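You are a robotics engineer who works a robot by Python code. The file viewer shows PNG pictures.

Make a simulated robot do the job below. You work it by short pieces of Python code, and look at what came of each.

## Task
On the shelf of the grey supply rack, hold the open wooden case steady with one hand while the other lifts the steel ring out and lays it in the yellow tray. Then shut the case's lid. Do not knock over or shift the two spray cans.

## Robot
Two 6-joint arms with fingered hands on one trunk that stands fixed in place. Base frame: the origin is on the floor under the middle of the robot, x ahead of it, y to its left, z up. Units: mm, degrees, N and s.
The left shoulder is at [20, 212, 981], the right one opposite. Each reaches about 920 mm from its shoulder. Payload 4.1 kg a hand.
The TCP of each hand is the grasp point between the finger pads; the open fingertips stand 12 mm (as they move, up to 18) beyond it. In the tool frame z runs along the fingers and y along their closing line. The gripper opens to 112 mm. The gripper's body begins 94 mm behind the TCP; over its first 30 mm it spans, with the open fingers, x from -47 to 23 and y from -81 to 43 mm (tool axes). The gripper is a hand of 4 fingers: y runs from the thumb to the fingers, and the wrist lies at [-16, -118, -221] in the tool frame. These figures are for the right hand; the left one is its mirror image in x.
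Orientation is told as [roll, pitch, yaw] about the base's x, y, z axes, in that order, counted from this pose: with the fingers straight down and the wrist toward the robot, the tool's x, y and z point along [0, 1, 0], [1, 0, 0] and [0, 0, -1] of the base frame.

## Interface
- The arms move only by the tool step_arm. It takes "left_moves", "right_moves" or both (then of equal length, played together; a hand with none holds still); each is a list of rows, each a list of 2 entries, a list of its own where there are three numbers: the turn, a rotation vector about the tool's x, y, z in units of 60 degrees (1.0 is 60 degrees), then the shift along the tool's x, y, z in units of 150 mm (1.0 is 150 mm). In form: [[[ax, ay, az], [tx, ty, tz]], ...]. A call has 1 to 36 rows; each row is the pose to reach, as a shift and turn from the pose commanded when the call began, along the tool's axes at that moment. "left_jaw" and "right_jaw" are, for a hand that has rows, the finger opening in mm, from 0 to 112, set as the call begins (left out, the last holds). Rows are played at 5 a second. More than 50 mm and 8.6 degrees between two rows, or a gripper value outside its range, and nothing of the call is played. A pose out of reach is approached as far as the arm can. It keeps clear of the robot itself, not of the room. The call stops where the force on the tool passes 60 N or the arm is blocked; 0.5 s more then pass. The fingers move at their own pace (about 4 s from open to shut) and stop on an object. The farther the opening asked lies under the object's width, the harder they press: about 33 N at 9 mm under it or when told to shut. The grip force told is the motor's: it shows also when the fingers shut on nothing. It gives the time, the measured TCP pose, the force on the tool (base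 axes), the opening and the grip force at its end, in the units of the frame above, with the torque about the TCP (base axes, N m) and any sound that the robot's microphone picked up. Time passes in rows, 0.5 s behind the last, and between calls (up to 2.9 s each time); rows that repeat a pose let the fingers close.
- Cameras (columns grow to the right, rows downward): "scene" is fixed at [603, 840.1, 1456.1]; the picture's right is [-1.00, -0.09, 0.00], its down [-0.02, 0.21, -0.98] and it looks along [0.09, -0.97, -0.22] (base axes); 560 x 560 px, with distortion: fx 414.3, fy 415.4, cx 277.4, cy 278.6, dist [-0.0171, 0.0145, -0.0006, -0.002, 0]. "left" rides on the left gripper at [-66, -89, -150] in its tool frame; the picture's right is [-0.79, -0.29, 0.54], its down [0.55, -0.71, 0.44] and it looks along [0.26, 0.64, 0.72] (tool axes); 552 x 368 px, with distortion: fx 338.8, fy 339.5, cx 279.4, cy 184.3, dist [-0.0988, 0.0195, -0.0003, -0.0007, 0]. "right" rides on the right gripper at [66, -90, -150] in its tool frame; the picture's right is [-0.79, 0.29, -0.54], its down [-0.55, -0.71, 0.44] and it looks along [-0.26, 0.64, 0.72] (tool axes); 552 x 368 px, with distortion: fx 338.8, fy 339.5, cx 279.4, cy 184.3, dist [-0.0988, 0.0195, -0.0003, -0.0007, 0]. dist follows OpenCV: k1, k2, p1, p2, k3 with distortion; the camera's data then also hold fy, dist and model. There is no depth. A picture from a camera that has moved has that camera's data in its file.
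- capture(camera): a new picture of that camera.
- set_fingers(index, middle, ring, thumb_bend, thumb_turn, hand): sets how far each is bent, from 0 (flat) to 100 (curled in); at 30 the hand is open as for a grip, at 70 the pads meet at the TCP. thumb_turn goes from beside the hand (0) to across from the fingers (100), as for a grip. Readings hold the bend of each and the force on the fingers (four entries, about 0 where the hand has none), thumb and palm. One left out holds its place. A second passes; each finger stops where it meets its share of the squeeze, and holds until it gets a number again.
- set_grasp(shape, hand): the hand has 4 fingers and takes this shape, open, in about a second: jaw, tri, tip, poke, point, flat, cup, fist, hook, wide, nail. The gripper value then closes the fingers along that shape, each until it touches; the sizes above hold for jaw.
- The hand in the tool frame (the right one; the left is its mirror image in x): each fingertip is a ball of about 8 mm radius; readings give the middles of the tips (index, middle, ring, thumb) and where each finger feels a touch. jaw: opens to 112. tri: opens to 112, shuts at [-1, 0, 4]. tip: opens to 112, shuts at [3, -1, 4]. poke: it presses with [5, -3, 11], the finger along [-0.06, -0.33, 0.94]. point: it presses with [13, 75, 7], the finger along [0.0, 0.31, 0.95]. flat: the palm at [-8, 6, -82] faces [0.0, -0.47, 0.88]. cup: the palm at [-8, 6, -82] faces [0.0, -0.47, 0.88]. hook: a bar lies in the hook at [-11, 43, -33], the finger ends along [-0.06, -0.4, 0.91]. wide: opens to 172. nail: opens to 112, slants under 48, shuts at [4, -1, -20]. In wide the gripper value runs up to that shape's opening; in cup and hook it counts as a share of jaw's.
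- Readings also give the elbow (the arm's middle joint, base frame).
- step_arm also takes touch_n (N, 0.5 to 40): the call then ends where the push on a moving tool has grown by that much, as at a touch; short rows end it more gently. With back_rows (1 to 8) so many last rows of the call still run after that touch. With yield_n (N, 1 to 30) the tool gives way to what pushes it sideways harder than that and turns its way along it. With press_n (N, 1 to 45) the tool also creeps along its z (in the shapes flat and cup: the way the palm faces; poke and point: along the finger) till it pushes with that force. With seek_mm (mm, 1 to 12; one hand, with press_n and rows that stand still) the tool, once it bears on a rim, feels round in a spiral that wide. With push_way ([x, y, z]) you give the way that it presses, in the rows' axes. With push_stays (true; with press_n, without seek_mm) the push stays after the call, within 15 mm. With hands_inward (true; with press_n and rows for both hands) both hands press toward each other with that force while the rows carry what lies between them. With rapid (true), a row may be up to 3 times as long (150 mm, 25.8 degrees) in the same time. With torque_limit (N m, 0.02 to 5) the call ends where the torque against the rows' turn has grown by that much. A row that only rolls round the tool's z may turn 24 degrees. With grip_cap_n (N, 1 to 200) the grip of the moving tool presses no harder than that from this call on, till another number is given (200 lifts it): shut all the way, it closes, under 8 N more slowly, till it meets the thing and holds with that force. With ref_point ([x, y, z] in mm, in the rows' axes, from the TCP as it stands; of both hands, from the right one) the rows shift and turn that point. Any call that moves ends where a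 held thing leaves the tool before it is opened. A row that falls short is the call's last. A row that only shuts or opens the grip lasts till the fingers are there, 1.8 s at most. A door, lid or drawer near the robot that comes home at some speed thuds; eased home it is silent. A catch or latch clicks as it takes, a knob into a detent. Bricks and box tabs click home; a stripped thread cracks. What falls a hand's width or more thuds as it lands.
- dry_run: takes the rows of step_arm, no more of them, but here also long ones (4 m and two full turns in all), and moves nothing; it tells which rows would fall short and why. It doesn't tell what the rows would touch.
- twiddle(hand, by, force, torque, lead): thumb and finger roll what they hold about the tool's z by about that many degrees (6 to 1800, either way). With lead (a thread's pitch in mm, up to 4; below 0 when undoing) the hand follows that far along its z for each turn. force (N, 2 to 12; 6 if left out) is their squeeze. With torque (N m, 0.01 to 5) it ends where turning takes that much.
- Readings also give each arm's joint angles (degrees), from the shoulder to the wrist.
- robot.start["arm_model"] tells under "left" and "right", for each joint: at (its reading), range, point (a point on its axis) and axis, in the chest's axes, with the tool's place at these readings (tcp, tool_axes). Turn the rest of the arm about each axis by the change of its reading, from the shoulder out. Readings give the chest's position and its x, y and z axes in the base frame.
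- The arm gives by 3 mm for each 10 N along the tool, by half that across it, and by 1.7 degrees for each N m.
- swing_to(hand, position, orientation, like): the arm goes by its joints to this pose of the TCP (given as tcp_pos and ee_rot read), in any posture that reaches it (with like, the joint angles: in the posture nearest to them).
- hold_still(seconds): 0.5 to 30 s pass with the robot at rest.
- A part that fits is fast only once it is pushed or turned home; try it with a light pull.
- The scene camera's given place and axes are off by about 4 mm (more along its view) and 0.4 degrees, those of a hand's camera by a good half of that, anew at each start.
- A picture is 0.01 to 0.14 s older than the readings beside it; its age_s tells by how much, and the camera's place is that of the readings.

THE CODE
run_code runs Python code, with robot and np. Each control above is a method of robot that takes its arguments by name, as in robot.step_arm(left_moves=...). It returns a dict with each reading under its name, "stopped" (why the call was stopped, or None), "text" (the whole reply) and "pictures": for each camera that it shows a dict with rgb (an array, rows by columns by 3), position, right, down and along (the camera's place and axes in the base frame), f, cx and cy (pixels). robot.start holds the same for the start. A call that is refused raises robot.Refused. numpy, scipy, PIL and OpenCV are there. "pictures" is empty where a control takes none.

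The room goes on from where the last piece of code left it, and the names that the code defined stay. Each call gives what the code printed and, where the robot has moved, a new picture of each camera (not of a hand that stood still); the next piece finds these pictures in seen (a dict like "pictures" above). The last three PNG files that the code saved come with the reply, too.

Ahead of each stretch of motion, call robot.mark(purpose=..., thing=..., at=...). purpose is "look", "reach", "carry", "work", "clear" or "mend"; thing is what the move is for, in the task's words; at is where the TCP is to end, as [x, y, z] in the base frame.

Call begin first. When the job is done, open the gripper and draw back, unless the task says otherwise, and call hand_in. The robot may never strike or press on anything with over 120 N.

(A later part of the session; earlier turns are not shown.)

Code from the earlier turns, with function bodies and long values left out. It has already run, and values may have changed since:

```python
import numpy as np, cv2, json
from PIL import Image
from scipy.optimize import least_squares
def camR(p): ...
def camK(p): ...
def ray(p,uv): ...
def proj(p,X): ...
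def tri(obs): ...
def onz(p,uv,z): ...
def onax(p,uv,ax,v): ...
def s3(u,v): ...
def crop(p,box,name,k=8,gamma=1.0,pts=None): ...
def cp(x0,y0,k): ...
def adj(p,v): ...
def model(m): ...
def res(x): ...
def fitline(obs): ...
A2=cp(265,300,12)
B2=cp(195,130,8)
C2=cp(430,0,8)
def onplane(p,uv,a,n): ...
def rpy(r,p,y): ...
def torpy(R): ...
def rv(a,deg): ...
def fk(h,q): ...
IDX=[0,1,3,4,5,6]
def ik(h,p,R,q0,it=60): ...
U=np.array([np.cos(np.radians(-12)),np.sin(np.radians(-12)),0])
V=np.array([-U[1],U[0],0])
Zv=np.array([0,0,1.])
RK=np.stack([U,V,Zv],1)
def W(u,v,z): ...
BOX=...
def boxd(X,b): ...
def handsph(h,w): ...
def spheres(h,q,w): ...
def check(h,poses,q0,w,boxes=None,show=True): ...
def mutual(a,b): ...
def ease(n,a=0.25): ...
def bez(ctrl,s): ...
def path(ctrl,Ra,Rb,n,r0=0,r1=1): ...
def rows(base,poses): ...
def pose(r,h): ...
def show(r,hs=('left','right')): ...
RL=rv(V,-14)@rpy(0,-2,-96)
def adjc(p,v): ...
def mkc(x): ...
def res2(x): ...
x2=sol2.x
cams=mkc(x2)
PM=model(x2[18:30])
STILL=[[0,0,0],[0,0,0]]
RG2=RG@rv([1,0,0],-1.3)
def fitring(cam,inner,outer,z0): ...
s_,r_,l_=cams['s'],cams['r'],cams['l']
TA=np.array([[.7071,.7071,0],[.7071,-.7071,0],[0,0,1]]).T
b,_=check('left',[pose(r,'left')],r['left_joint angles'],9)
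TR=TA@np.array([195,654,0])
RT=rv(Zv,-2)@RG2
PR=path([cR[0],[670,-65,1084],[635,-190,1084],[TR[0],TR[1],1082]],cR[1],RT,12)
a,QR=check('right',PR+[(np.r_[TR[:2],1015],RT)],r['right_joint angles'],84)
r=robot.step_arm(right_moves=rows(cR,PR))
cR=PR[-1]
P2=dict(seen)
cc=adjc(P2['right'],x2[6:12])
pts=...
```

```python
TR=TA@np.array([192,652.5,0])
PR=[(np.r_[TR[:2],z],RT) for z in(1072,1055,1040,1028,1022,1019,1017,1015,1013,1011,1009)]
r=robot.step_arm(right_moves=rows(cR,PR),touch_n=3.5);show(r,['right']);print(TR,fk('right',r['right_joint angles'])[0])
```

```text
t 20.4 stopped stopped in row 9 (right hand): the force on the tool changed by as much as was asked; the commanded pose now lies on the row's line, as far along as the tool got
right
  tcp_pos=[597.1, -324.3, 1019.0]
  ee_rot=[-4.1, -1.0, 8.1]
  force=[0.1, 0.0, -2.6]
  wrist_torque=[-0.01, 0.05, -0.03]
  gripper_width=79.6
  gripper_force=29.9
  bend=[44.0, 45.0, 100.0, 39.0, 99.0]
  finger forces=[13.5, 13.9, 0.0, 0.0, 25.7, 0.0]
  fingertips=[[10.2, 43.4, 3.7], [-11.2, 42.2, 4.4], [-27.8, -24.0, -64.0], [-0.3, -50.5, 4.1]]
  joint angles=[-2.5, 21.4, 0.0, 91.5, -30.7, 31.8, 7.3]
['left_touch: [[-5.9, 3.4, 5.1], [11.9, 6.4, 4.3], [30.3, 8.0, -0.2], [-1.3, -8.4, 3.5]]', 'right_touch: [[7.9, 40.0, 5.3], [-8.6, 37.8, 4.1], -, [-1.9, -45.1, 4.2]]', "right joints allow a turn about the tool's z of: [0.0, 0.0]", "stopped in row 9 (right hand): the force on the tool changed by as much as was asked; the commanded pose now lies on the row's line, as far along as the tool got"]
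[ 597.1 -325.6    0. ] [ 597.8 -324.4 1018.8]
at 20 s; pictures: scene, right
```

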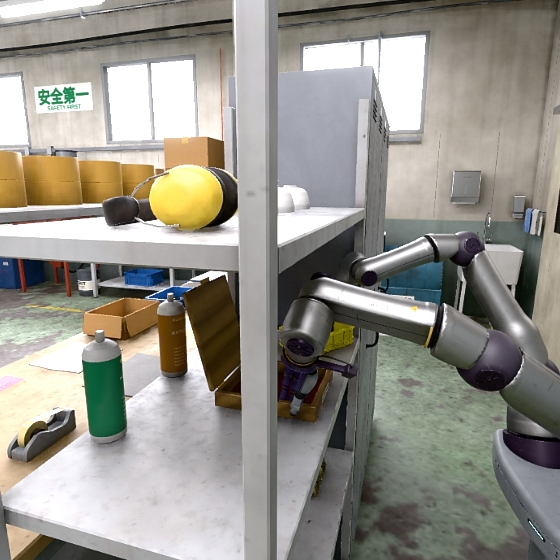

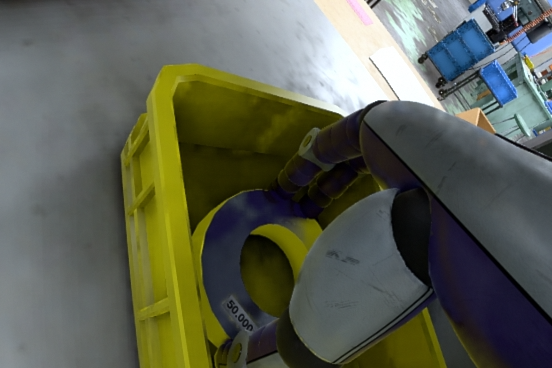

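```python
bR=(np.r_[TR[:2],1018.8],RT);tg=(np.r_[TR[:2],1016.5],RT)
robot.mark(purpose='carry',thing='lay the steel ring in the yellow tray',at=tg[0].round().tolist())
r=robot.step_arm(right_moves=rows(bR,[tg]));print(r['right_force'],r['right_tcp_pos'])
robot.mark(purpose='clear',thing='steel ring',at=tg[0].round().tolist())
r=robot.step_arm(right_moves=[STILL],right_jaw=98);cR=tg;show(r,['right'])
```

```text
[0.8, 0.7, 1.8] [597.1, -324.4, 1018.9]
t 22.7 stopped None
right
  tcp_pos=[597.1, -324.4, 1019.0]
  ee_rot=[-4.2, -1.1, 8.2]
  force=[-0.2, 0.3, -0.2]
  wrist_torque=[0.0, -0.02, -0.02]
  gripper_width=97.8
  gripper_force=0.2
  bend=[35.0, 35.0, 94.0, 36.0, 98.0]
  finger forces=[0.0, 0.0, 0.0, 0.0, 0.0, 0.0]
  fingertips=[[11.6, 56.4, 5.2], [-11.1, 57.3, 3.6], [-27.4, -20.3, -46.5], [0.0, -58.3, 3.1]]
  joint angles=[-2.5, 21.3, 0.0, 91.7, -30.8, 31.6, 7.4]
['left_touch: [[-5.9, 3.7, 5.1], [11.7, 6.9, 3.7], [30.0, 8.5, -0.1], [-1.0, -8.2, 2.9]]', "right joints allow a turn about the tool's z of: [0.0, 0.0]"]
at 23 s; pictures: scene, right
```

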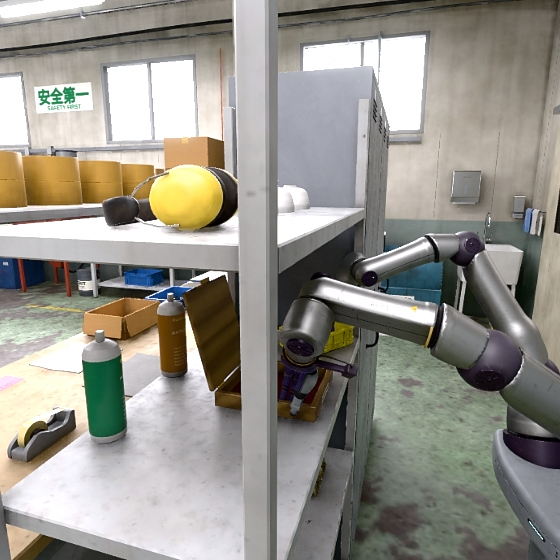

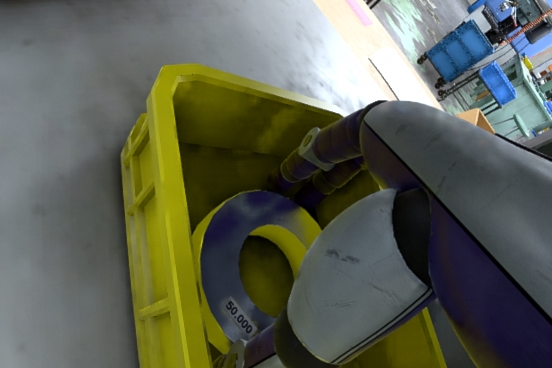

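```python
HG=np.array([782.3,1031.5])
BOX['shelf']=([528,-306,970],[980,570,1000]);BOX['can']=([910,55,1000],[990,135,1210]);BOX['case']=([561,9,1000],[780,207,1031]);BOX['tray']=([535,-330,1000],[760,-90,1057])
def lidax(th):
    t=np.radians(th);return -np.cos(t)*U+np.sin(t)*Zv,np.sin(t)*U+np.cos(t)*Zv
def lidpt(th,rr,v,h): d,n=lidax(th);return W(HG[0],v,HG[1])+rr*d+h*n
def lidR(th,beta,tau):
    d,n=lidax(th);b=np.radians(beta);t=np.radians(tau);z0=-d*np.cos(b)+V*np.sin(b)
    z=np.cos(t)*z0+np.sin(t)*n;y=np.cos(t)*n-np.sin(t)*z0;return np.stack([np.cross(y,z),y,z],1)
def liddist(th,X):
    d,n=lidax(th);Y=X-W(HG[0],0,HG[1]);L=np.stack([Y@d,Y@V,Y@n],1);o=[]
    for lo,hi in(([2,9,0],[221,206.5,8]),([221,88,0],[232,128,8])):
        e=np.maximum(np.array(lo)-L,L-np.array(hi));o.append(np.linalg.norm(np.maximum(e,0),axis=1)+np.minimum(e.max(1),0))
    return np.minimum(*o)
from scipy.interpolate import PchipInterpolator as PC
KF=np.array([[10,202,106,4,-30],[22,204,106,5,-20],[38,205,96,10,-7],[60,202,62,36,10],[82,190,42,70,22],[105,180,40,86,28]],float)
kf=PC(KF[:,0],KF[:,1:])
def lidpose(th): rr,v,be,ta=kf(th);return lidpt(th,rr,v,4),lidR(th,be,ta)
cR=(np.r_[TR[:2],1018.],RT);qR=r['right_joint angles']
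up=[(cR[0]+[0,0,dz],RT) for dz in(8,28,52,64)]
G=lidpose(105);pre=(G[0]-65*V-4*U,G[1])
PA=path([up[-1][0],W(700,-160,1100),W(815,-100,1185),pre[0]],RT,G[1],16)
a,Q=check('right',up+PA+[G],qR,[98]*4+list(np.linspace(112,64,17)))
print(Q);print('lid',[round(float((liddist(105,X)-rr).min())) for n,X,rr in a])
ths=np.arange(105,9,-5.)
a2,Q2=check('right',[lidpose(t) for t in ths],Q[-1],30)
b,_=check('left',[pose(r,'left')],r['left_joint angles'],9,show=False)
for t,q,(n,X,rr) in zip(ths,Q2,a2):
    d=liddist(t,X)-rr;o=np.argsort(d)[:3];j=[i for i in range(len(n)) if n[i] in('palm','thb','cam')]
    print(t,q,torpy(lidpose(t)[1]),[(n[i],round(float(d[i]))) for i in o],'palm',round(d[j].min()),'left',mutual([(n,X,rr)],b)[0],round((liddist(t,b[0][1])-b[0][2]).min()))
```

```text
right {'upper': (3, 'w2', 10), 'shelf': (15, 'idxtip', 0), 'postR': (7, 'wrist', 8), 'postL': (541, 'thtip', 20), 'locker': (44, 'wrist', 10), 'can': (41, 'idxtip', 20), 'case': (146, 'rngpip', 20), 'tray': (-35, 'rngtip', 0)} 
 qend [-13.2  45.4   0.   51.8 -23.7  12.9  97.2] max dq [ 5.   4.4  0.   5.8 22.2  5.7 23.4]
[[ -2.6  21.    0.   90.6 -29.6  32.7   6.2]
 [ -3.6  20.6   0.   87.1 -27.7  36.6   4.4]
 [ -4.8  20.4   0.   82.5 -26.   41.2   2.5]
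 [ -5.3  20.5   0.   80.1 -25.3  43.6   1.7]
 [ -5.2  21.    0.   78.9 -24.1  43.9   1.9]
 [ -4.7  22.4   0.   75.4 -20.9  44.6   2.4]
 [ -4.   24.5   0.   70.2 -16.3  45.8   3.6]
 [ -3.2  26.9   0.   64.3 -11.4  47.1   5.7]
 [ -2.4  29.3   0.   58.8  -6.9  48.    8.6]
 [ -1.9  31.6   0.   53.9  -3.1  48.5  12.3]
 [ -1.5  33.7   0.   49.7   0.3  48.3  16.6]
 [ -1.3  35.5   0.   46.3   3.1  47.3  21.5]
 [ -1.4  37.2   0.   43.9   5.3  45.4  26.8]
 [ -1.8  38.5   0.   42.5   7.   42.6  32.7]
 [ -2.5  39.6   0.   42.1   8.   38.9  39.1]
 [ -3.6  40.4   0.   42.8   8.1  34.2  46.2]
 [ -5.   40.9   0.   44.6   6.9  28.6  54.4]
 [ -6.6  41.2   0.   47.4   4.1  22.9  63. ]
 [ -7.8  41.1   0.   50.2   0.4  18.3  70.5]
 [ -8.2  41.1   0.   51.5  -1.5  16.5  73.8]
 [-13.2  45.4   0.   51.8 -23.7  12.9  97.2]]
lid [184, 184, 186, 187, 179, 173, 164, 154, 144, 136, 128, 120, 112, 103, 94, 76, 57, 42, 33, 30, 12]
right row 1 IK err 16.1 [-13.6  41.6   0.   61.2 -23.9   4.4  93.9]
right row 2 IK err 21.3 [-14.4  39.2   0.   62.2  -2.    2.   67.2]
right row 3 IK err 6.9 [-14.   36.5   0.   68.2  -2.7  -3.9  62. ]
right {'upper': (6, 'w2', 9), 'shelf': (43, 'thtip', 19), 'postR': (118, 'fore', 8), 'postL': (388, 'cam', 18), 'locker': (150, 'fore', 8), 'can': (50, 'idxtip', 0), 'case': (12, 'thtip', 19), 'tray': (126, 'palm', 0)} 
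 qend [-41.7  34.6   0.  105.5  57.5 -65.7 -52. ] max dq [ 7.4  3.8  0.   9.3 66.8 10.1 76.8]
105.0 [-13.2  45.4   0.   51.8 -23.7  12.9  97.2] [ 79.4  11.4 -40.5] [('idxpip', 3), ('idx', 4), ('idx', 7)] palm 39 left 193 141
100.0 [-13.6  41.6   0.   61.2 -23.9   4.4  93.9] [ 80.2   6.2 -39.2] [('idxpip', -5), ('idx', 0), ('idx', 2)] palm 28 left 191 141
95.0 [-14.4  39.2   0.   62.2  -2.    2.   67.2] [ 79.8   0.6 -37.7] [('idxpip', -6), ('idx', -2), ('idx', 0)] palm 24 left 192 140
90.0 [-14.   36.5   0.   68.2  -2.7  -3.9  62. ] [ 78.4  -5.3 -36.1] [('idxpip', 1), ('idx', 5), ('idx', 7)] palm 32 left 191 138
85.0 [-14.5  33.9   0.   72.2   2.3  -6.6  50.9] [ 76.1 -11.3 -34.4] [('idxpip', 3), ('idx', 7), ('idx', 9)] palm 32 left 184 134
80.0 [-15.1  31.3   0.   77.7  -1.  -10.6  47.5] [ 72.7 -17.2 -32.6] [('idxpip', 4), ('idx', 8), ('idx', 9)] palm 29 left 174 129
75.0 [-16.5  29.    0.   79.5   6.7 -10.   31.8] [ 66.8 -23.5 -30. ] [('idxpip', 6), ('idx', 9), ('rngtip', 10)] palm 27 left 162 122
70.0 [-16.4  27.2   0.   73.9  49.4  -2.8 -20.2] [ 58.4 -29.3 -26.7] [('idxpip', 9), ('idx', 10), ('rngtip', 10)] palm 24 left 149 110
65.0 [-11.2  25.1   0.   75.1 116.2   0.4 -97. ] [ 49.1 -34.1 -23. ] [('rngtip', 10), ('thtip', 11), ('midtip', 11)] palm 25 left 136 97
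60.0 [-18.6  23.6   0.   77.4  85.2  -9.6 -72.5] [ 40.2 -37.9 -19.4] [('rngtip', 11), ('thtip', 11), ('idxtip', 11)] palm 25 left 123 82
55.0 [-23.3  22.9   0.   81.   78.  -17.7 -70.9] [ 31.6 -40.7 -16.2] [('rngtip', 11), ('idxtip', 11), ('midtip', 11)] palm 29 left 109 67
50.0 [-27.8  23.2   0.   83.7  75.8 -26.4 -73.3] [ 22.9 -42.5 -13.4] [('rngtip', 11), ('idxtip', 11), ('midtip', 11)] palm 37 left 94 51
45.0 [-31.9  24.4   0.   85.8  74.3 -35.  -74.9] [ 15.4 -43.7 -11.5] [('idxtip', 11), ('midtip', 11), ('rngtip', 11)] palm 44 left 80 35
40.0 [-35.2  25.8   0.   88.1  72.4 -42.3 -74.2] [ 10.1 -44.7 -10.5] [('idxtip', 11), ('midtip', 11), ('rngtip', 11)] palm 46 left 69 18
35.0 [-37.5  27.    0.   91.1  69.5 -47.5 -71.2] [  7.1 -45.7 -10. ] [('idxtip', 10), ('midtip', 10), ('rngtip', 11)] palm 46 left 59 2
30.0 [-39.2  28.3   0.   94.1  67.  -52.1 -67.8] [  4.9 -46.6  -9.7] [('idxtip', 9), ('midtip', 9), ('thip', 10)] palm 47 left 52 -11
25.0 [-40.5  29.8   0.   97.   64.7 -56.2 -64.1] [  3.4 -47.5  -9.6] [('thip', 9), ('idxtip', 9), ('midtip', 9)] palm 48 left 45 -16
20.0 [-41.2  31.1   0.  100.1  62.2 -59.6 -60. ] [  2.4 -48.4  -9.4] [('thip', 7), ('idxtip', 8), ('midtip', 8)] palm 49 left 40 -13
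15.0 [-41.6  32.7   0.  102.9  59.9 -62.8 -55.9] [  1.7 -49.2  -9.2] [('thip', 5), ('idxtip', 7), ('midtip', 7)] palm 48 left 37 -13
10.0 [-41.7  34.6   0.  105.5  57.5 -65.7 -52. ] [  1.1 -50.   -8.9] [('thip', 3), ('idxtip', 6), ('midtip', 6)] palm 47 left 32 -11
at 23 s; pictures: none, as the robot has not moved
```

```python
def sig(h,q):
    pp,RR,pts,axs=fk(h,q);J=np.array([np.r_[np.cross(axs[i],pts[5]-pts[i]),250*axs[i]] for i in IDX]).T
    return np.linalg.svd(J)[1][-1]*np.sign(np.linalg.det(J))
print('now',sig('right',qR))
def solve(p,R):
    for s5 in(-20,-60,-100,-130):
        q,e=ik('right',p,R,[-15,35,0,60,s5,35,-s5+40],40)
        if e<.5 and q[5]>0 and sig('right',q)*sig('right',qR)>0: return q
for th,rr,v,bs,ts in((105,170,40,(60,70,80,90),(10,20,30,40)),(90,180,42,(40,55,70,80),(10,20,30)),(75,195,45,(20,35,50,65),(0,15,30)),(60,202,62,(0,15,30,45),(-10,5,20,30)),(45,205,90,(0,15,30),(-25,-10,5,20)),(25,205,106,(0,15),(-35,-20,-5)),(8,205,106,(0,15),(-40,-30))):
    print('th',th)
    for be in bs:
        o=[]
        for ta in ts:
            q=solve(lidpt(th,rr,v,4),lidR(th,be,ta))
            if q is None: o.append(f't{ta}: -');continue
            n,X,ra=spheres('right',q,30)
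            o.append(f"t{ta}: {q[3:].round().astype(int).tolist()} s{abs(sig('right',q)):.0f} up{(boxd(X,BOX['upper'])-ra).min():.0f}")
        print('  b',be,' | '.join(o))
```

```text
now 70.57323926470328
th 105
  b 60 t10: - | t20: - | t30: - | t40: [54, -64, 25, 113] s32 up16
  b 70 t10: - | t20: - | t30: [41, -25, 27, 83] s34 up13 | t40: [63, -81, 19, 140] s31 up20
  b 80 t10: - | t20: [26, 7, 36, 62] s33 up25 | t30: [56, -38, 13, 106] s18 up24 | t40: [68, -102, 16, 170] s33 up26
  b 90 t10: - | t20: [39, 17, 22, 61] s62 up43 | t30: - | t40: -
th 90
  b 40 t10: - | t20: [43, -29, 35, 55] s40 up-4 | t30: [70, -86, 18, 113] s34 up19
  b 55 t10: - | t20: [55, -20, 19, 61] s38 up8 | t30: [75, -130, 8, 168] s26 up24
  b 70 t10: [37, 24, 33, 30] s66 up12 | t20: [58, 7, 10, 46] s31 up27 | t30: -
  b 80 t10: [42, 44, 29, 19] s64 up29 | t20: [56, 43, 11, 18] s34 up34 | t30: -
th 75
  b 20 t0: - | t15: [75, -79, 28, 88] s51 up-12 | t30: [89, -131, 32, 137] s82 up48
  b 35 t0: [43, -16, 42, 35] s54 up-32 | t15: [83, -99, 11, 118] s26 up13 | t30: [90, -150, 26, 168] s73 up57
  b 50 t0: [48, 9, 34, 22] s81 up-22 | t15: - | t30: -
  b 65 t0: [49, 40, 33, 2] s78 up-5 | t15: - | t30: -
th 60
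  b 0 t-10: [60, -63, 56, 60] s70 up-18 | t5: [86, -97, 47, 94] s95 up35 | t20: [99, -128, 53, 122] s124 up73 | t30: [103, -143, 62, 134] s149 up82
  b 15 t-10: [70, -56, 39, 61] s67 up-24 | t5: [93, -108, 31, 112] s71 up37 | t20: [102, -142, 43, 143] s109 up73 | t30: [105, -153, 56, 153] s141 up82
  b 30 t-10: [75, -38, 24, 51] s47 up-15 | t5: [94, -142, 13, 151] s40 up47 | t20: [102, -163, 36, 172] s95 up79 | t30: -
  b 45 t-10: [68, 8, 22, 11] s60 up-3 | t5: - | t20: - | t30: -
th 45
  b 0 t-25: [77, -71, 55, 75] s93 up28 | t-10: [96, -102, 52, 105] s111 up72 | t5: [107, -128, 61, 127] s140 up102 | t20: [112, -146, 76, 140] s168 up116
  b 15 t-25: [86, -68, 35, 75] s70 up25 | t-10: [103, -118, 33, 122] s81 up77 | t5: [111, -146, 49, 147] s122 up102 | t20: [115, -159, 70, 158] s164 up116
  b 30 t-25: [90, -54, 16, 63] s31 up22 | t-10: [100, -160, 14, 163] s41 up88 | t5: - | t20: -
th 25
  b 0 t-35: [106, -101, 54, 112] s117 up125 | t-20: [116, -124, 65, 132] s146 up156 | t-5: [121, -140, 82, 144] s170 up168
  b 15 t-35: [112, -119, 35, 123] s83 up127 | t-20: [120, -146, 50, 147] s124 up156 | t-5: [125, -160, 73, 157] s164 up168
th 8
  b 0 t-40: [122, -126, 68, 140] s150 up212 | t-30: [126, -135, 80, 147] s172 up201
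  b 15 t-40: [125, -149, 54, 147] s131 up203 | t-30: [129, -158, 69, 155] s159 up191
at 23 s; pictures: none, as the robot has not moved
```

```python
def solven(p,R):
    for s5 in(0,40,-40,80):
        q,e=ik('right',p,R,[-15,35,0,70,s5,-35,-s5+40],40)
        if e<.5 and q[5]<0 and sig('right',q)*sig('right',qR)<0: return q
for th,rr,v,bs,ts in((105,170,40,(95,105,115,125),(20,30,40)),(90,180,42,(70,85,100),(10,20,30)),(75,195,45,(45,60,75),(10,20,30)),(60,202,62,(15,30,45),(5,20,30)),(45,205,90,(0,15,30),(-10,5,20)),(25,205,106,(0,15),(-25,-10,5)),(8,205,106,(0,15),(-35,-25))):
    print('th',th)
    for be in bs:
        o=[]
        for ta in ts:
            q=solven(lidpt(th,rr,v,4),lidR(th,be,ta))
            if q is None: o.append(f't{ta}: -');continue
            n,X,ra=spheres('right',q,30)
            o.append(f"t{ta}: {q[3:].round().astype(int).tolist()} s{abs(sig('right',q)):.0f} up{(boxd(X,BOX['upper'])-ra).min():.0f} tr{(boxd(X,BOX['tray'])-ra).min():.0f}")
        print('  b',be,' | '.join(o))
```

```text
th 105
  b 95 t20: [66, -72, -11, 151] s27 up53 tr57 | t30: - | t40: [48, 135, -16, -56] s43 up40 tr109
  b 105 t20: [68, -38, -14, 127] s42 up75 tr71 | t30: - | t40: [50, 121, -14, -32] s36 up52 tr102
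  b 115 t20: [69, -20, -19, 118] s58 up97 tr58 | t30: - | t40: [51, 104, -15, -5] s33 up61 tr98
  b 125 t20: [69, -9, -26, 117] s74 up120 tr35 | t30: [60, 36, -15, 73] s27 up95 tr66 | t40: [52, 88, -17, 21] s34 up63 tr100
th 90
  b 70 t10: [60, -120, -24, 169] s36 up18 tr88 | t20: [73, -54, -5, 106] s19 up27 tr115 | t30: -
  b 85 t10: [72, -74, -26, 134] s55 up50 tr56 | t20: [76, -32, -16, 97] s48 up53 tr100 | t30: [68, 29, -10, 37] s19 up55 tr105
  b 100 t10: [76, -51, -36, 123] s86 up88 tr30 | t20: [80, -24, -29, 101] s82 up84 tr64 | t30: [77, 8, -25, 72] s64 up79 tr70
th 75
  b 45 t10: - | t20: - | t30: [73, 63, -18, -38] s37 up9 tr147
  b 60 t10: [84, -53, -11, 89] s33 up29 tr126 | t20: [78, 15, -9, 23] s20 up47 tr138 | t30: [82, 28, -24, 11] s54 up61 tr116
  b 75 t10: [87, -48, -27, 93] s71 up55 tr87 | t20: [89, -15, -28, 63] s76 up67 tr97 | t30: [89, 9, -34, 43] s86 up79 tr82
th 60
  b 15 t5: [66, 114, -31, -117] s74 up-8 tr192 | t20: [80, 67, -37, -69] s80 up49 tr179 | t30: [89, 47, -50, -48] s107 up82 tr160
  b 30 t5: [74, 129, -12, -121] s36 up-1 tr184 | t20: [87, 50, -30, -40] s66 up63 tr155 | t30: [94, 36, -48, -24] s106 up87 tr133
  b 45 t5: - | t20: [95, 22, -32, -1] s76 up89 tr121 | t30: [99, 22, -50, 1] s115 up97 tr101
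th 45
  b 0 t-10: [69, 99, -51, -108] s108 up46 tr194 | t5: [83, 70, -55, -79] s116 up101 tr197 | t20: [95, 48, -69, -58] s141 up116 tr176
  b 15 t-10: [77, 102, -32, -103] s75 up34 tr192 | t5: [91, 60, -43, -60] s93 up102 tr172 | t20: [102, 38, -64, -38] s135 up116 tr149
  b 30 t-10: [82, 109, -10, -105] s28 up22 tr167 | t5: [99, 37, -35, -30] s79 up107 tr141 | t20: [108, 25, -62, -16] s136 up120 tr121
th 25
  b 0 t-25: [87, 81, -56, -81] s122 up122 tr176 | t-10: [99, 59, -69, -59] s142 up164 tr178 | t5: [106, 44, -86, -45] s162 up179 tr170
  b 15 t-25: [96, 70, -39, -70] s85 up121 tr166 | t-10: [108, 44, -58, -42] s125 up164 tr150 | t5: [115, 31, -82, -29] s157 up179 tr138
th 8
  b 0 t-35: [102, 65, -67, -57] s139 up211 tr159 | t-25: [107, 54, -78, -46] s155 up223 tr160
  b 15 t-35: [112, 48, -54, -46] s116 up211 tr138 | t-25: [118, 37, -70, -34] s143 up221 tr134
at 23 s; pictures: none, as the robot has not moved
```

```python
KF=np.array([[10,202,106,4,-28],[25,204,105,6,-12],[45,205,84,19,8],[60,202,56,45,20],[75,194,42,72,21],[90,184,38,94,20],[105,176,38,110,18]],float)
kf=PC(KF[:,0],KF[:,1:])
G=lidpose(105);pre=(G[0]-70*V-8*U,lidR(105,112,22))
UP=path([cR[0],cR[0]+[0,0,60],cR[0]+[0,0,70],cR[0]+[0,0,68]+25*V],RT,RT,6)
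print(np.array([(p-cR[0])@RK for p,_ in UP]))
a,Q=check('right',UP,qR,98)
qpre=solven(*pre);print('pre',qpre,sig('right',qpre),pre[0],torpy(pre[1]))
for t in np.linspace(0,1,11):
    q=Q[-1]+(qpre-Q[-1])*t;n,X,ra=spheres('right',q,112)
    print(round(t,1),fk('right',q)[0]@RK,{k:round((boxd(X,b_)-ra).min()) for k,b_ in BOX.items() if k!='postL'},round((liddist(105,X)-ra).min()))
PIN=path([pre[0],G[0]],pre[1],G[1],6)
a,Q=check('right',PIN,qpre,60)
print(Q,[round(sig('right',q)) for q in Q],[round(float((liddist(105,X)-rr).min())) for n,X,rr in a])
a2,Q2=check('right',[lidpose(t) for t in ths],Q[-1],30)
for t,q,(n,X,rr) in zip(ths,Q2,a2):
    d=liddist(t,X)-rr;o=np.argsort(d)[:3];j=[i for i in range(len(n)) if n[i] in('palm','thb','cam')]
    dd,nn=lidax(t);tp=[(round((X[n.index(k)]-W(HG[0],0,HG[1]))@dd),round(X[n.index(k)]@V)) for k in('idxtip','midtip','rngtip','thtip')]
    print(t,q,round(sig('right',q)),[(n[i],round(float(d[i]))) for i in o[:2]],'palm',round(d[j].min()),'left',mutual([(n,X,rr)],b)[0],tp)
```

```text
[[-0.   0.   8.2]
 [-0.   0.1 25.1]
 [-0.   0.7 42.3]
 [-0.   3.8 59.1]
 [ 0.  16.8 68.1]
 [ 0.  25.  68. ]]
right {'upper': (20, 'wrist', 5), 'shelf': (15, 'idxtip', 0), 'postR': (22, 'wrist', 0), 'postL': (656, 'w2', 5), 'locker': (67, 'wrist', 0), 'can': (276, 'midpip', 5), 'case': (149, 'idxtip', 5), 'tray': (-35, 'rngtip', 0)} 
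 qend [ -8.1  21.3   0.   80.3 -27.8  44.    5.9] max dq [1.8 0.4 0.  3.2 1.6 3.3 1.7]
pre [ -3.9  38.7   0.   76.  -33.4 -20.2 127.3] -58.35769583402058 [ 799.1 -202.6 1200.5] [104.9  22.1 -34. ]
0.0 [ 651.8 -169.4 1086. ] {'upper': 20, 'shelf': 75, 'postR': 47, 'locker': 92, 'can': 270, 'case': 146, 'tray': 18} 160
0.1 [ 678.1 -147.9 1088.7] {'upper': 31, 'shelf': 72, 'postR': 52, 'locker': 97, 'can': 239, 'case': 138, 'tray': 15} 137
0.2 [ 703.5 -127.1 1094.3] {'upper': 43, 'shelf': 74, 'postR': 56, 'locker': 101, 'can': 212, 'case': 133, 'tray': 17} 117
0.3 [ 727.3 -107.5 1102.7] {'upper': 55, 'shelf': 81, 'postR': 60, 'locker': 105, 'can': 189, 'case': 116, 'tray': 24} 103
0.4 [ 749.1  -89.4 1113.6] {'upper': 67, 'shelf': 93, 'postR': 65, 'locker': 109, 'can': 169, 'case': 100, 'tray': 39} 93
0.5 [ 768.5  -73.4 1126.6] {'upper': 72, 'shelf': 102, 'postR': 70, 'locker': 113, 'can': 152, 'case': 96, 'tray': 64} 86
0.6 [ 785.2  -59.8 1141.1] {'upper': 67, 'shelf': 107, 'postR': 75, 'locker': 116, 'can': 139, 'case': 105, 'tray': 85} 81
0.7 [ 799.   -48.7 1156.5] {'upper': 64, 'shelf': 114, 'postR': 81, 'locker': 120, 'can': 128, 'case': 122, 'tray': 83} 67
0.8 [ 810.   -40.5 1172. ] {'upper': 65, 'shelf': 121, 'postR': 87, 'locker': 124, 'can': 120, 'case': 142, 'tray': 80} 59
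0.9 [ 818.1  -34.9 1186.9] {'upper': 71, 'shelf': 123, 'postR': 92, 'locker': 127, 'can': 110, 'case': 143, 'tray': 77} 56
1.0 [ 823.7  -32.  1200.5] {'upper': 82, 'shelf': 123, 'postR': 97, 'locker': 130, 'can': 96, 'case': 135, 'tray': 66} 57
right {'upper': (82, 'cam', 0), 'shelf': (115, 'w2', 5), 'postR': (100, 'fore', 0), 'postL': (550, 'thtip', 5), 'locker': (132, 'fore', 0), 'can': (41, 'idxtip', 5), 'case': (99, 'w2', 5), 'tray': (61, 'w2', 4)} 
 qend [ -8.   45.2   0.   67.8 -37.4 -18.3 130.3] max dq [0.9 1.4 0.  1.8 1.1 0.4 0.9]
[[ -4.3  39.3   0.   75.3 -33.6 -20.  127.4]
 [ -5.2  40.5   0.   73.8 -34.1 -19.7 127.7]
 [ -6.   41.8   0.   72.2 -34.8 -19.3 128.2]
 [ -6.8  43.1   0.   70.5 -35.7 -18.9 128.9]
 [ -7.6  44.5   0.   68.7 -36.8 -18.5 129.8]
 [ -8.   45.2   0.   67.8 -37.4 -18.3 130.3]] [-58, -57, -56, -55, -53, -52] [35, 26, 21, 21, 20, 17]
right {'upper': (62, 'cam', 5), 'shelf': (43, 'thtip', 19), 'postR': (128, 'fore', 0), 'postL': (388, 'cam', 18), 'locker': (158, 'fore', 0), 'can': (51, 'idxtip', 0), 'case': (12, 'thtip', 19), 'tray': (61, 'w2', 0)} 
 qend [-41.9  35.3   0.  106.7  55.3 -68.2 -49.6] max dq [ 3.7  2.7  0.   3.6 11.6  5.3 20.4]
105.0 [ -8.   45.2   0.   67.8 -37.4 -18.3 130.3] -52 [('idx', 9), ('idxpip', 10)] palm 26 left 180 [(183, 32), (165, 39), (145, 42), (179, 47)]
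100.0 [ -8.4  42.8   0.   71.3 -34.1 -20.4 120.4] -59 [('idx', 9), ('idxpip', 9)] palm 31 left 183 [(186, 32), (167, 37), (147, 39), (181, 47)]
95.0 [ -8.9  40.4   0.   74.8 -31.2 -22.2 110.4] -64 [('idx', 9), ('idxpip', 9)] palm 35 left 188 [(189, 33), (170, 36), (150, 36), (183, 48)]
90.0 [ -9.6  37.8   0.   78.4 -28.1 -23.6  99.7] -68 [('idx', 8), ('idxpip', 8)] palm 40 left 193 [(192, 33), (173, 35), (153, 32), (185, 48)]
85.0 [-10.6  35.1   0.   81.8 -23.9 -24.4  87.5] -70 [('idxpip', 7), ('idx', 8)] palm 41 left 186 [(196, 35), (176, 34), (157, 29), (187, 49)]
80.0 [-12.2  32.4   0.   85.  -17.8 -24.7  73.1] -70 [('idxpip', 6), ('idx', 8)] palm 37 left 176 [(200, 37), (181, 34), (162, 27), (189, 50)]
75.0 [-14.2  29.7   0.   88.   -9.9 -25.1  56.8] -69 [('idxpip', 4), ('idx', 8)] palm 32 left 164 [(203, 40), (185, 34), (168, 25), (191, 52)]
70.0 [-16.7  27.2   0.   90.6  -0.  -25.8  38.1] -68 [('idxpip', 5), ('idx', 8)] palm 29 left 152 [(207, 45), (189, 36), (174, 24), (192, 54)]
65.0 [-19.8  25.2   0.   92.8  11.6 -27.6  17.8] -69 [('idx', 9), ('idxpip', 9)] palm 26 left 139 [(209, 51), (194, 40), (180, 26), (194, 58)]
60.0 [-23.   24.    0.   95.5  21.4 -32.3  -0.3] -77 [('rngtip', 10), ('thtip', 10)] palm 26 left 125 [(211, 59), (197, 45), (186, 29), (195, 63)]
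55.0 [-26.6  23.5   0.   96.9  31.1 -36.3 -17.9] -83 [('rngtip', 10), ('thtip', 10)] palm 25 left 110 [(211, 69), (200, 54), (192, 36), (196, 70)]
50.0 [-30.4  23.8   0.   96.3  42.3 -39.4 -36. ] -87 [('rngtip', 10), ('thtip', 11)] palm 32 left 95 [(209, 82), (201, 65), (196, 46), (198, 78)]
45.0 [-33.5  24.8   0.   96.6  49.  -44.2 -46.9] -97 [('rngtip', 11), ('thtip', 11)] palm 40 left 81 [(207, 92), (201, 74), (198, 54), (200, 86)]
40.0 [-36.   26.1   0.   98.   51.7 -49.5 -51.4] -107 [('rngtip', 11), ('idxtip', 11)] palm 45 left 70 [(204, 100), (200, 81), (199, 61), (202, 92)]
35.0 [-38.2  27.8   0.   98.9  54.  -54.3 -54.4] -117 [('idxtip', 11), ('midtip', 11)] palm 44 left 59 [(202, 107), (198, 88), (198, 68), (203, 98)]
30.0 [-40.   29.6   0.   99.9  55.7 -58.5 -55.8] -125 [('idxtip', 10), ('midtip', 10)] palm 44 left 51 [(199, 112), (196, 93), (198, 73), (205, 103)]
25.0 [-41.   31.    0.  101.5  56.2 -61.8 -55.2] -131 [('midtip', 10), ('idxtip', 10)] palm 46 left 46 [(196, 114), (194, 95), (196, 75), (207, 105)]
20.0 [-41.6  32.4   0.  103.4  56.1 -64.4 -53.6] -135 [('thip', 9), ('midtip', 9)] palm 47 left 41 [(194, 115), (192, 95), (194, 76), (209, 105)]
15.0 [-41.9  33.8   0.  105.1  55.9 -66.6 -51.7] -139 [('thip', 6), ('midtip', 8)] palm 48 left 37 [(191, 115), (190, 96), (192, 76), (210, 105)]
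10.0 [-41.9  35.3   0.  106.7  55.3 -68.2 -49.6] -141 [('thip', 4), ('midtip', 6)] palm 47 left 32 [(188, 115), (187, 96), (189, 76), (211, 105)]
at 23 s; pictures: none, as the robot has not moved
```

```python
robot.mark(purpose='clear',thing='steel ring in the yellow tray',at=UP[-1][0].round().tolist())
r=robot.step_arm(right_moves=rows(cR,UP));print(r['stopped'],r['right_tcp_pos'],r['right_force'],r['right_finger forces'])
P3=r['pictures'];Image.fromarray(np.asarray(P3['right']['rgb']).astype(np.uint8)).save('tray.png')
if r['stopped'] is None and r['right_tcp_pos'][2]>1082 and np.linalg.norm(r['right_force'])<2:
    robot.mark(purpose='reach',thing="the case's lid",at=pre[0].round().tolist())
    r=robot.swing_to(hand='right',position=pre[0].tolist(),orientation=torpy(pre[1]).tolist(),like=qpre.tolist())
    if r['stopped'] is None: r=robot.set_grasp(shape='jaw',hand='right')
    cR=pre;show(r,['right'])
```

```text
None [602.2, -300.1, 1083.4] [0.0, -0.9, -0.3] [0.0, 0.1, 0.0, 0.0, 0.0, 0.0]
Traceback (most recent call last):
  File "code26", line 4, in <module>
    P3=r['pictures'];Image.fromarray(np.asarray(P3['right']['rgb']).astype(np.uint8)).save('tray.png')
                                                ~~^^^^^^^^^
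KeyError: 'right'
at 24 s; pictures: scene, right
```

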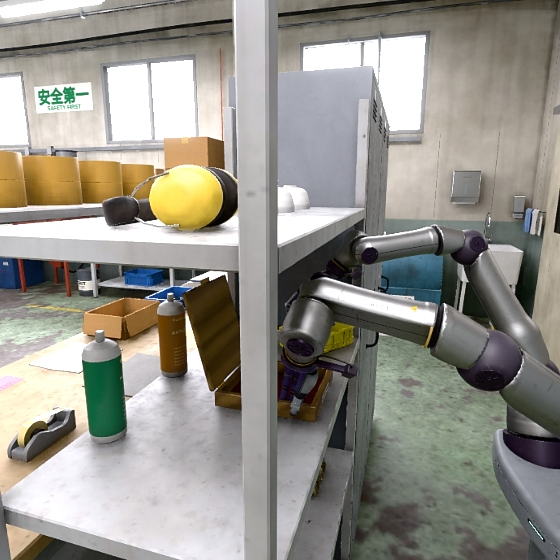

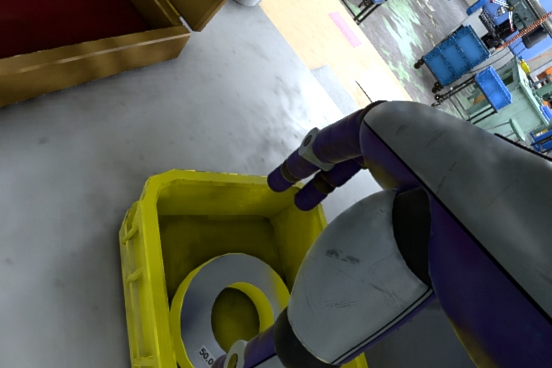

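```python
P3=dict(seen)
robot.mark(purpose='reach',thing="the case's lid",at=pre[0].round().tolist())
r=robot.swing_to(hand='right',position=pre[0].tolist(),orientation=torpy(pre[1]).tolist(),like=qpre.tolist())
print(r['stopped'])
if r['stopped'] is None: r=robot.set_grasp(shape='jaw',hand='right')
cR=pre;show(r,['right'])
```

```text
None
t 28.3 stopped None
right
  tcp_pos=[800.0, -202.9, 1200.2]
  ee_rot=[104.8, 22.2, -33.9]
  force=[-0.2, 0.2, 0.4]
  wrist_torque=[0.01, -0.02, -0.02]
  gripper_width=106.4
  gripper_force=0.1
  bend=[30.0, 30.0, 37.0, 34.0, 97.0]
  finger forces=[0.1, 0.0, 0.0, 0.1, 0.0, 0.1]
  fingertips=[[12.3, 62.5, 3.9], [-10.8, 62.9, 3.9], [-32.6, 53.3, 2.1], [0.1, -63.9, 2.0]]
  joint angles=[-3.8, 38.7, 0.0, 75.9, -34.2, -20.1, 127.9]
['left_touch: [[-5.6, 4.1, 6.1], [11.8, 6.1, 4.0], [30.0, 7.9, -0.3], [0.0, -8.0, 3.0]]']
at 28 s; pictures: scene, right
```

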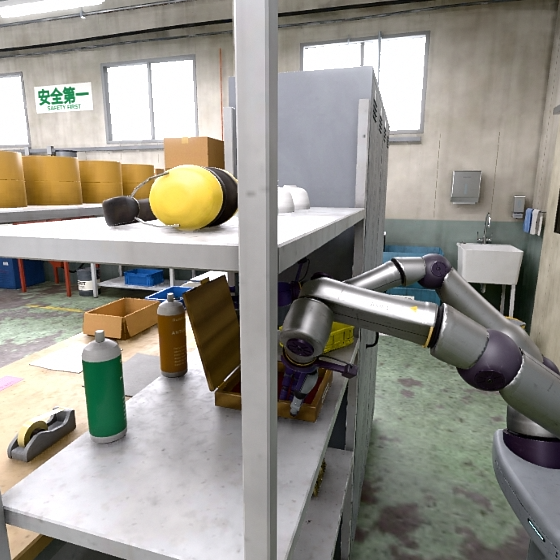

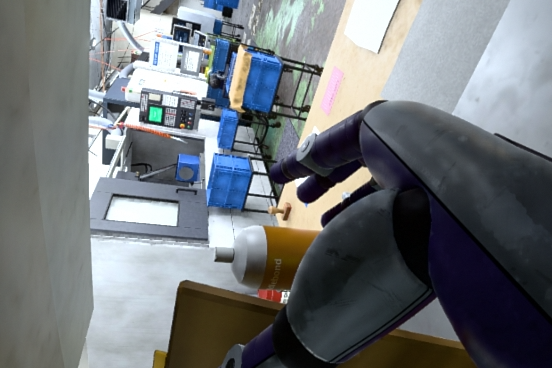

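```python
P4=dict(seen);cc=adjc(P4['right'],x2[6:12])
pts=[lidpt(105,rr,9,h) for rr in(40,80,120,160,200,221) for h in(0,8)]+[lidpt(105,221,v,0) for v in(40,60,88)]+[lidpt(105,232,88,0)]
crop(cc,(140,255,310,368),'a.png',8,0.55,pts=pts)
crop(cc,(340,300,500,368),'b.png',8,0.55,pts=pts)
c3=adjc(P3['right'],x2[6:12])
crop(c3,(130,0,280,80),'c.png',8,0.55,pts=[PM['BRt'],PM['BRb'],lidpt(105,0,9,0),lidpt(105,2,9,0),lidpt(105,2,9,8),lidpt(105,20,9,0),lidpt(105,20,9,8)])
```

```text
at 28 s; pictures: a.png, b.png, c.png
```

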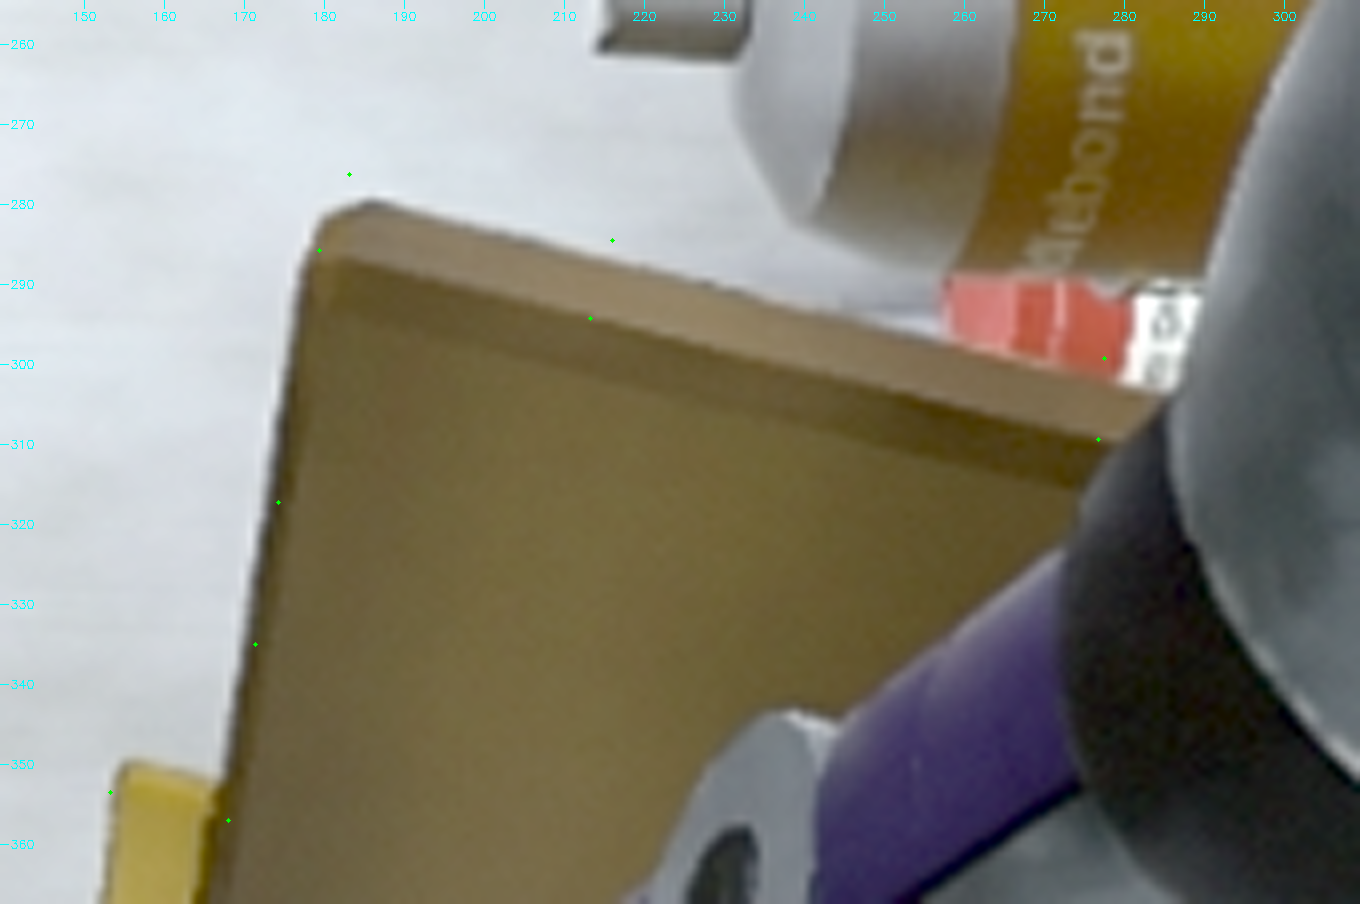

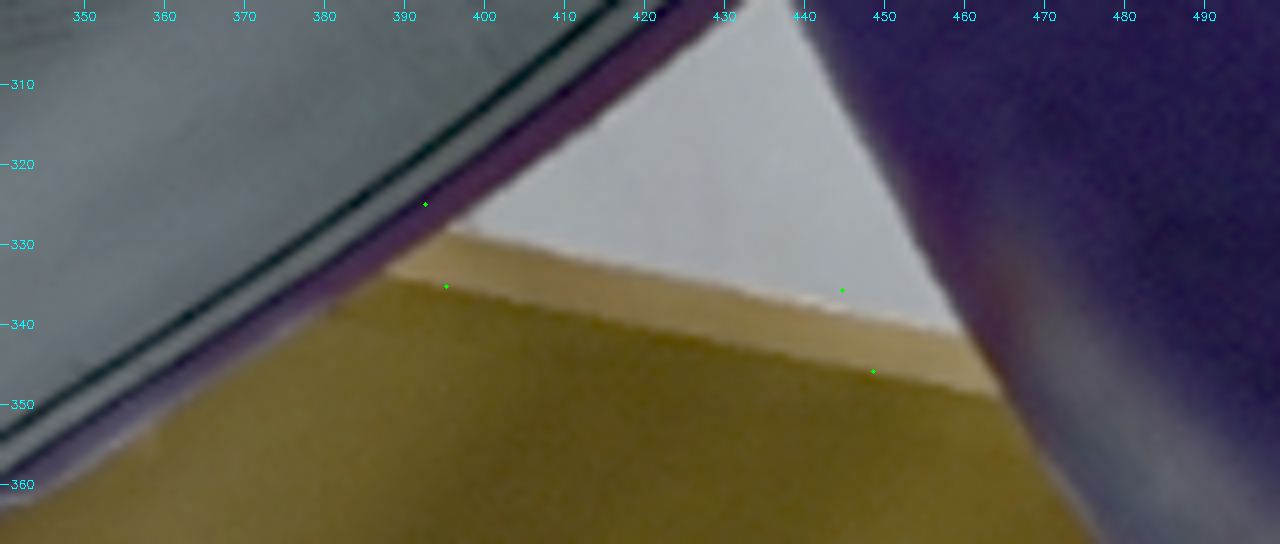

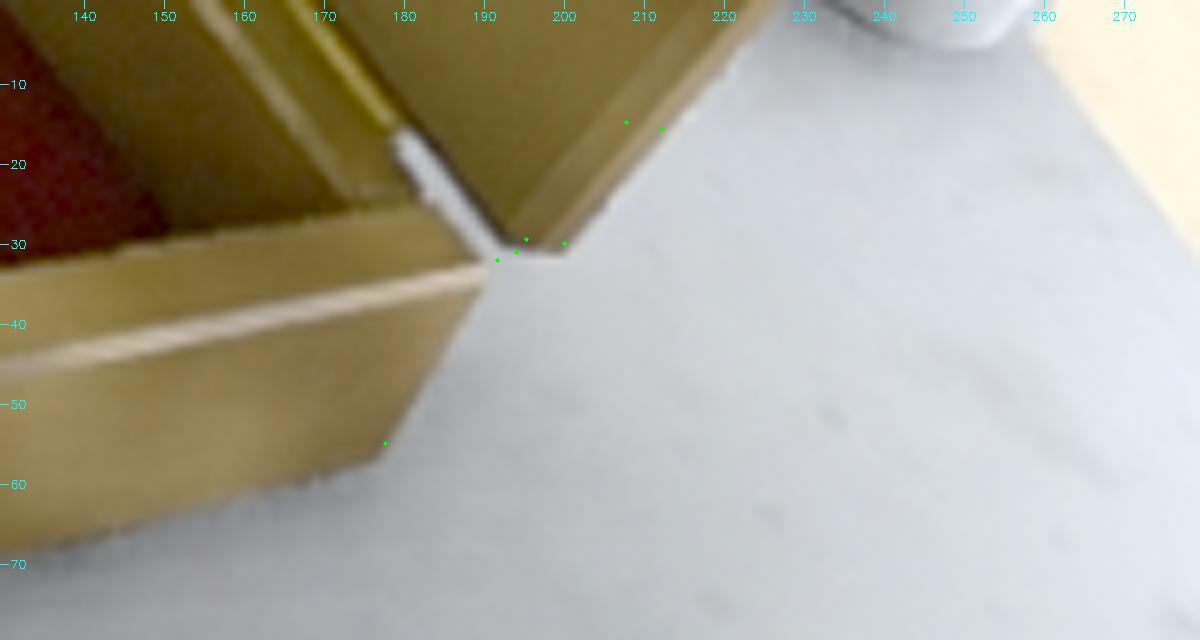

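```python
def lidpose(th): rr,v,be,ta=kf(th);return lidpt(th,rr,v,3),lidR(th,be,ta)
G=lidpose(105)
PIN=path([cR[0],G[0]-35*V,G[0]],cR[1],G[1],12)
robot.mark(purpose='reach',thing="the case's lid",at=G[0].round().tolist())
r=robot.step_arm(right_moves=rows(cR,PIN),right_jaw=28);cR=G;show(r,['right'])
PA=[lidpose(105-33*s) for s in ease(16)]
t=robot.dry_run(right_moves=rows(cR,PA))['text'];print(t)
if r['stopped'] is None and max(r['right_finger forces'])<2 and 'fall short' not in t:
    robot.mark(purpose='work',thing="shut the case's lid",at=PA[-1][0].round().tolist())
    r=robot.step_arm(right_moves=rows(cR,PA));cR=PA[-1];show(r)
```

```text
t 30.9 stopped None
right
  tcp_pos=[821.6, -135.5, 1199.9]
  ee_rot=[104.7, 20.6, -30.0]
  force=[0.4, 0.0, 0.5]
  wrist_torque=[0.06, 0.0, -0.02]
  gripper_width=27.4
  gripper_force=0.0
  bend=[60.0, 60.0, 60.0, 60.0, 100.0]
  finger forces=[0.0, 0.1, 0.1, 0.0, 0.0, 0.0]
  fingertips=[[7.7, 22.6, 5.1], [-11.2, 21.5, 3.9], [-30.2, 23.0, 0.5], [-0.5, -23.4, 3.2]]
  joint angles=[-8.1, 45.0, 0.0, 68.2, -36.8, -18.3, 130.0]
['left_touch: [[-6.0, 3.7, 4.8], [12.1, 5.9, 3.5], [30.3, 8.3, 0.8], [-1.4, -8.0, 2.9]]', "right joints allow a turn about the tool's z of: [0.0, -80.0]"]
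every row is in reach
right fingertips at the last pose, as now bent (base frame): [[736.0, -112.0, 1234.0], [738.0, -120.0, 1217.0], [742.0, -132.0, 1202.0], [702.0, -94.0, 1208.0]]
t 34.5 stopped None
left
  tcp_pos=[633.0, 70.5, 1026.4]
  ee_rot=[13.7, -3.6, -96.9]
  force=[1.5, -1.0, 0.6]
  wrist_torque=[0.01, 0.02, -0.09]
  gripper_width=7.1
  gripper_force=14.4
  bend=[68.0, 67.0, 66.0, 66.0, 100.0]
  finger forces=[8.0, 4.0, 1.5, 0.0, 12.6, 0.0]
  fingertips=[[-7.3, 9.1, 4.9], [11.0, 11.2, 4.5], [29.9, 14.5, 0.5], [0.0, -14.4, 3.1]]
  joint angles=[-14.6, 52.6, 0.0, 32.0, 19.7, 83.4, -87.9]
right
  tcp_pos=[718.9, -107.3, 1218.7]
  ee_rot=[74.8, -24.9, -33.3]
  force=[0.0, 0.7, -0.3]
  wrist_torque=[-0.01, 0.0, -0.03]
  gripper_width=28.4
  gripper_force=0.0
  bend=[60.0, 60.0, 60.0, 60.0, 100.0]
  finger forces=[0.0, 0.1, 0.0, 0.0, 0.0, 0.0]
  fingertips=[[8.3, 20.7, 3.4], [-11.1, 22.1, 4.0], [-30.2, 23.0, 0.5], [-0.5, -23.4, 3.2]]
  joint angles=[-15.7, 28.3, 0.0, 89.7, -4.2, -25.6, 46.0]
['left_touch: [[-5.8, 3.9, 5.1], [12.4, 5.6, 4.0], [30.4, 7.9, -0.8], [-0.8, -7.8, 3.0]]', "right joints allow a turn about the tool's z of: [10.0, -100.0]"]
at 35 s; pictures: scene, right
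```

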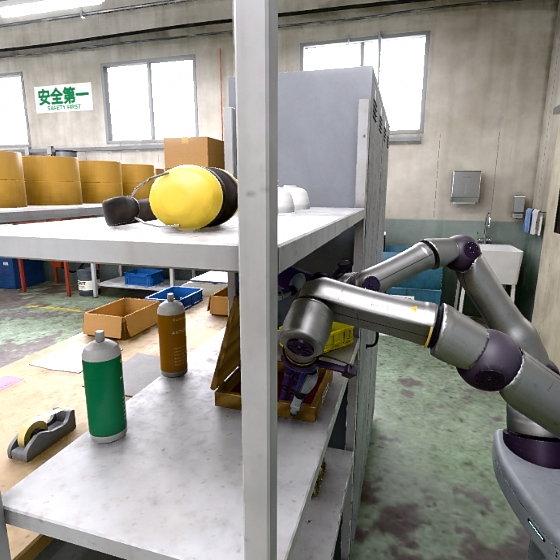

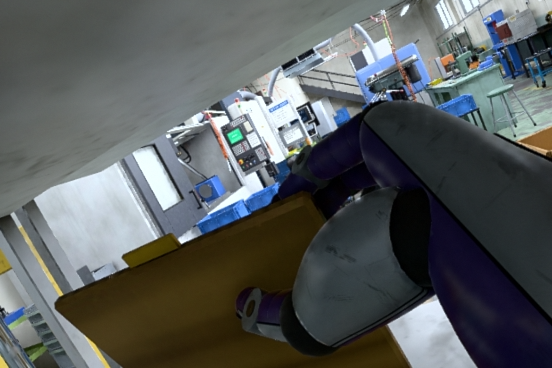

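```python
def lidangle(cam,uvs,rr=221,h=3):
    def f(t):
        o=[]
        for uv in uvs:
            p,e=ray(cam,uv);n=np.cross(V,e);o.append((p-lidpt(t[0],rr,0,h))@n/np.linalg.norm(n))
        return o
    return least_squares(f,[70]).x
cc=adjc(seen['right'],x2[6:12])
for th in(70,72,74,76): print(th,proj(cc,[lidpt(th,221,9,4),lidpt(th,221,206.5,4)]).ravel())
bL=(W(603,200.6,1025.5),RL)
RP=rv(V,-14)@rpy(0,-5,-80)
PL=[(bL[0],RL)]*2+path([bL[0],W(603,200.6,1062),W(590,205,1062),W(540,240,1055),W(450,320,1085)],RL,RP,14,r0=.2)
bb,QL=check('left',PL,r['left_joint angles'],36)
print([round(float((boxd(X,BOX['case'])-ra).min())) for n,X,ra in bb]);print(np.array([p@RK for p,_ in PL]))
print(mutual(bb[-1:],a2),mutual(bb,[spheres('right',r['right_joint angles'],28)]))
robot.mark(purpose='clear',thing='wooden case',at=PL[-1][0].round().tolist())
r=robot.step_arm(left_moves=rows(bL,PL),left_jaw=36);cL=PL[-1];show(r)
```

```text
70 [307.8 209.2  42.9 317.7]
72 [307.8 199.9  49.7 308.6]
74 [307.9 191.7  56.5 300.1]
76 [308.3 184.6  63.3 292.4]
left {'upper': (12, 'w2', 5), 'shelf': (13, 'idxtip', 0), 'postR': (455, 'midpip', 2), 'postL': (130, 'wrist', 10), 'locker': (497, 'midpip', 0), 'can': (268, 'rngpip', 0), 'case': (-18, 'idxtip', 0), 'tray': (237, 'midpip', 0)} 
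 qend [ -1.7  17.7   0.   75.8  26.5  69.6 -92.3] max dq [1.6 4.9 0.  8.4 0.8 3.9 1.3]
[-18, -18, -14, -2, 10, 15, 18, 26, 35, 49, 66, 84, 101, 118, 129, 133]
[[ 603.   200.6 1025.5]
 [ 603.   200.6 1025.5]
 [ 602.9  200.6 1029.7]
 [ 601.4  201.3 1041.4]
 [ 592.1  206.6 1053.8]
 [ 576.9  216.7 1058.7]
 [ 561.5  227.7 1061. ]
 [ 546.5  239.2 1063. ]
 [ 531.6  250.8 1065.2]
 [ 516.9  262.7 1067.7]
 [ 502.5  274.7 1070.6]
 [ 488.2  286.8 1073.9]
 [ 474.1  298.9 1077.6]
 [ 461.6  309.8 1081.3]
 [ 453.   317.3 1084. ]
 [ 450.   320.  1085. ]]
(96, 'idxpip', 'cam', 18) (151, 'palm', 'thtip', 3)
t 39.1 stopped None
left
  tcp_pos=[509.0, 221.5, 1083.4]
  ee_rot=[12.7, -10.2, -81.9]
  force=[-0.7, -0.2, 0.7]
  wrist_torque=[0.03, -0.01, -0.04]
  gripper_width=35.7
  gripper_force=0.0
  bend=[57.0, 57.0, 57.0, 57.0, 100.0]
  finger forces=[0.0, 0.1, 0.0, 0.0, 0.0, 0.0]
  fingertips=[[-8.0, 25.7, 3.8], [10.8, 25.4, 4.7], [31.1, 27.2, 0.6], [1.4, -26.7, 3.6]]
  joint angles=[-1.3, 18.4, 0.0, 74.6, 26.7, 70.6, -92.3]
right
  tcp_pos=[718.8, -107.3, 1218.8]
  ee_rot=[74.8, -24.8, -33.3]
  force=[0.6, 0.1, 0.1]
  wrist_torque=[-0.01, 0.03, -0.01]
  gripper_width=28.4
  gripper_force=0.0
  bend=[60.0, 60.0, 60.0, 60.0, 100.0]
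  finger forces=[0.0, 0.0, 0.0, 0.1, 0.0, 0.0]
  fingertips=[[8.3, 20.7, 3.4], [-11.1, 22.1, 4.0], [-30.2, 23.0, 0.5], [-0.5, -23.4, 3.2]]
  joint angles=[-15.7, 28.2, 0.0, 89.7, -4.3, -25.6, 46.1]
["left joints allow a turn about the tool's z of: [60.0, -50.0]"]
at 39 s; pictures: scene, left
```

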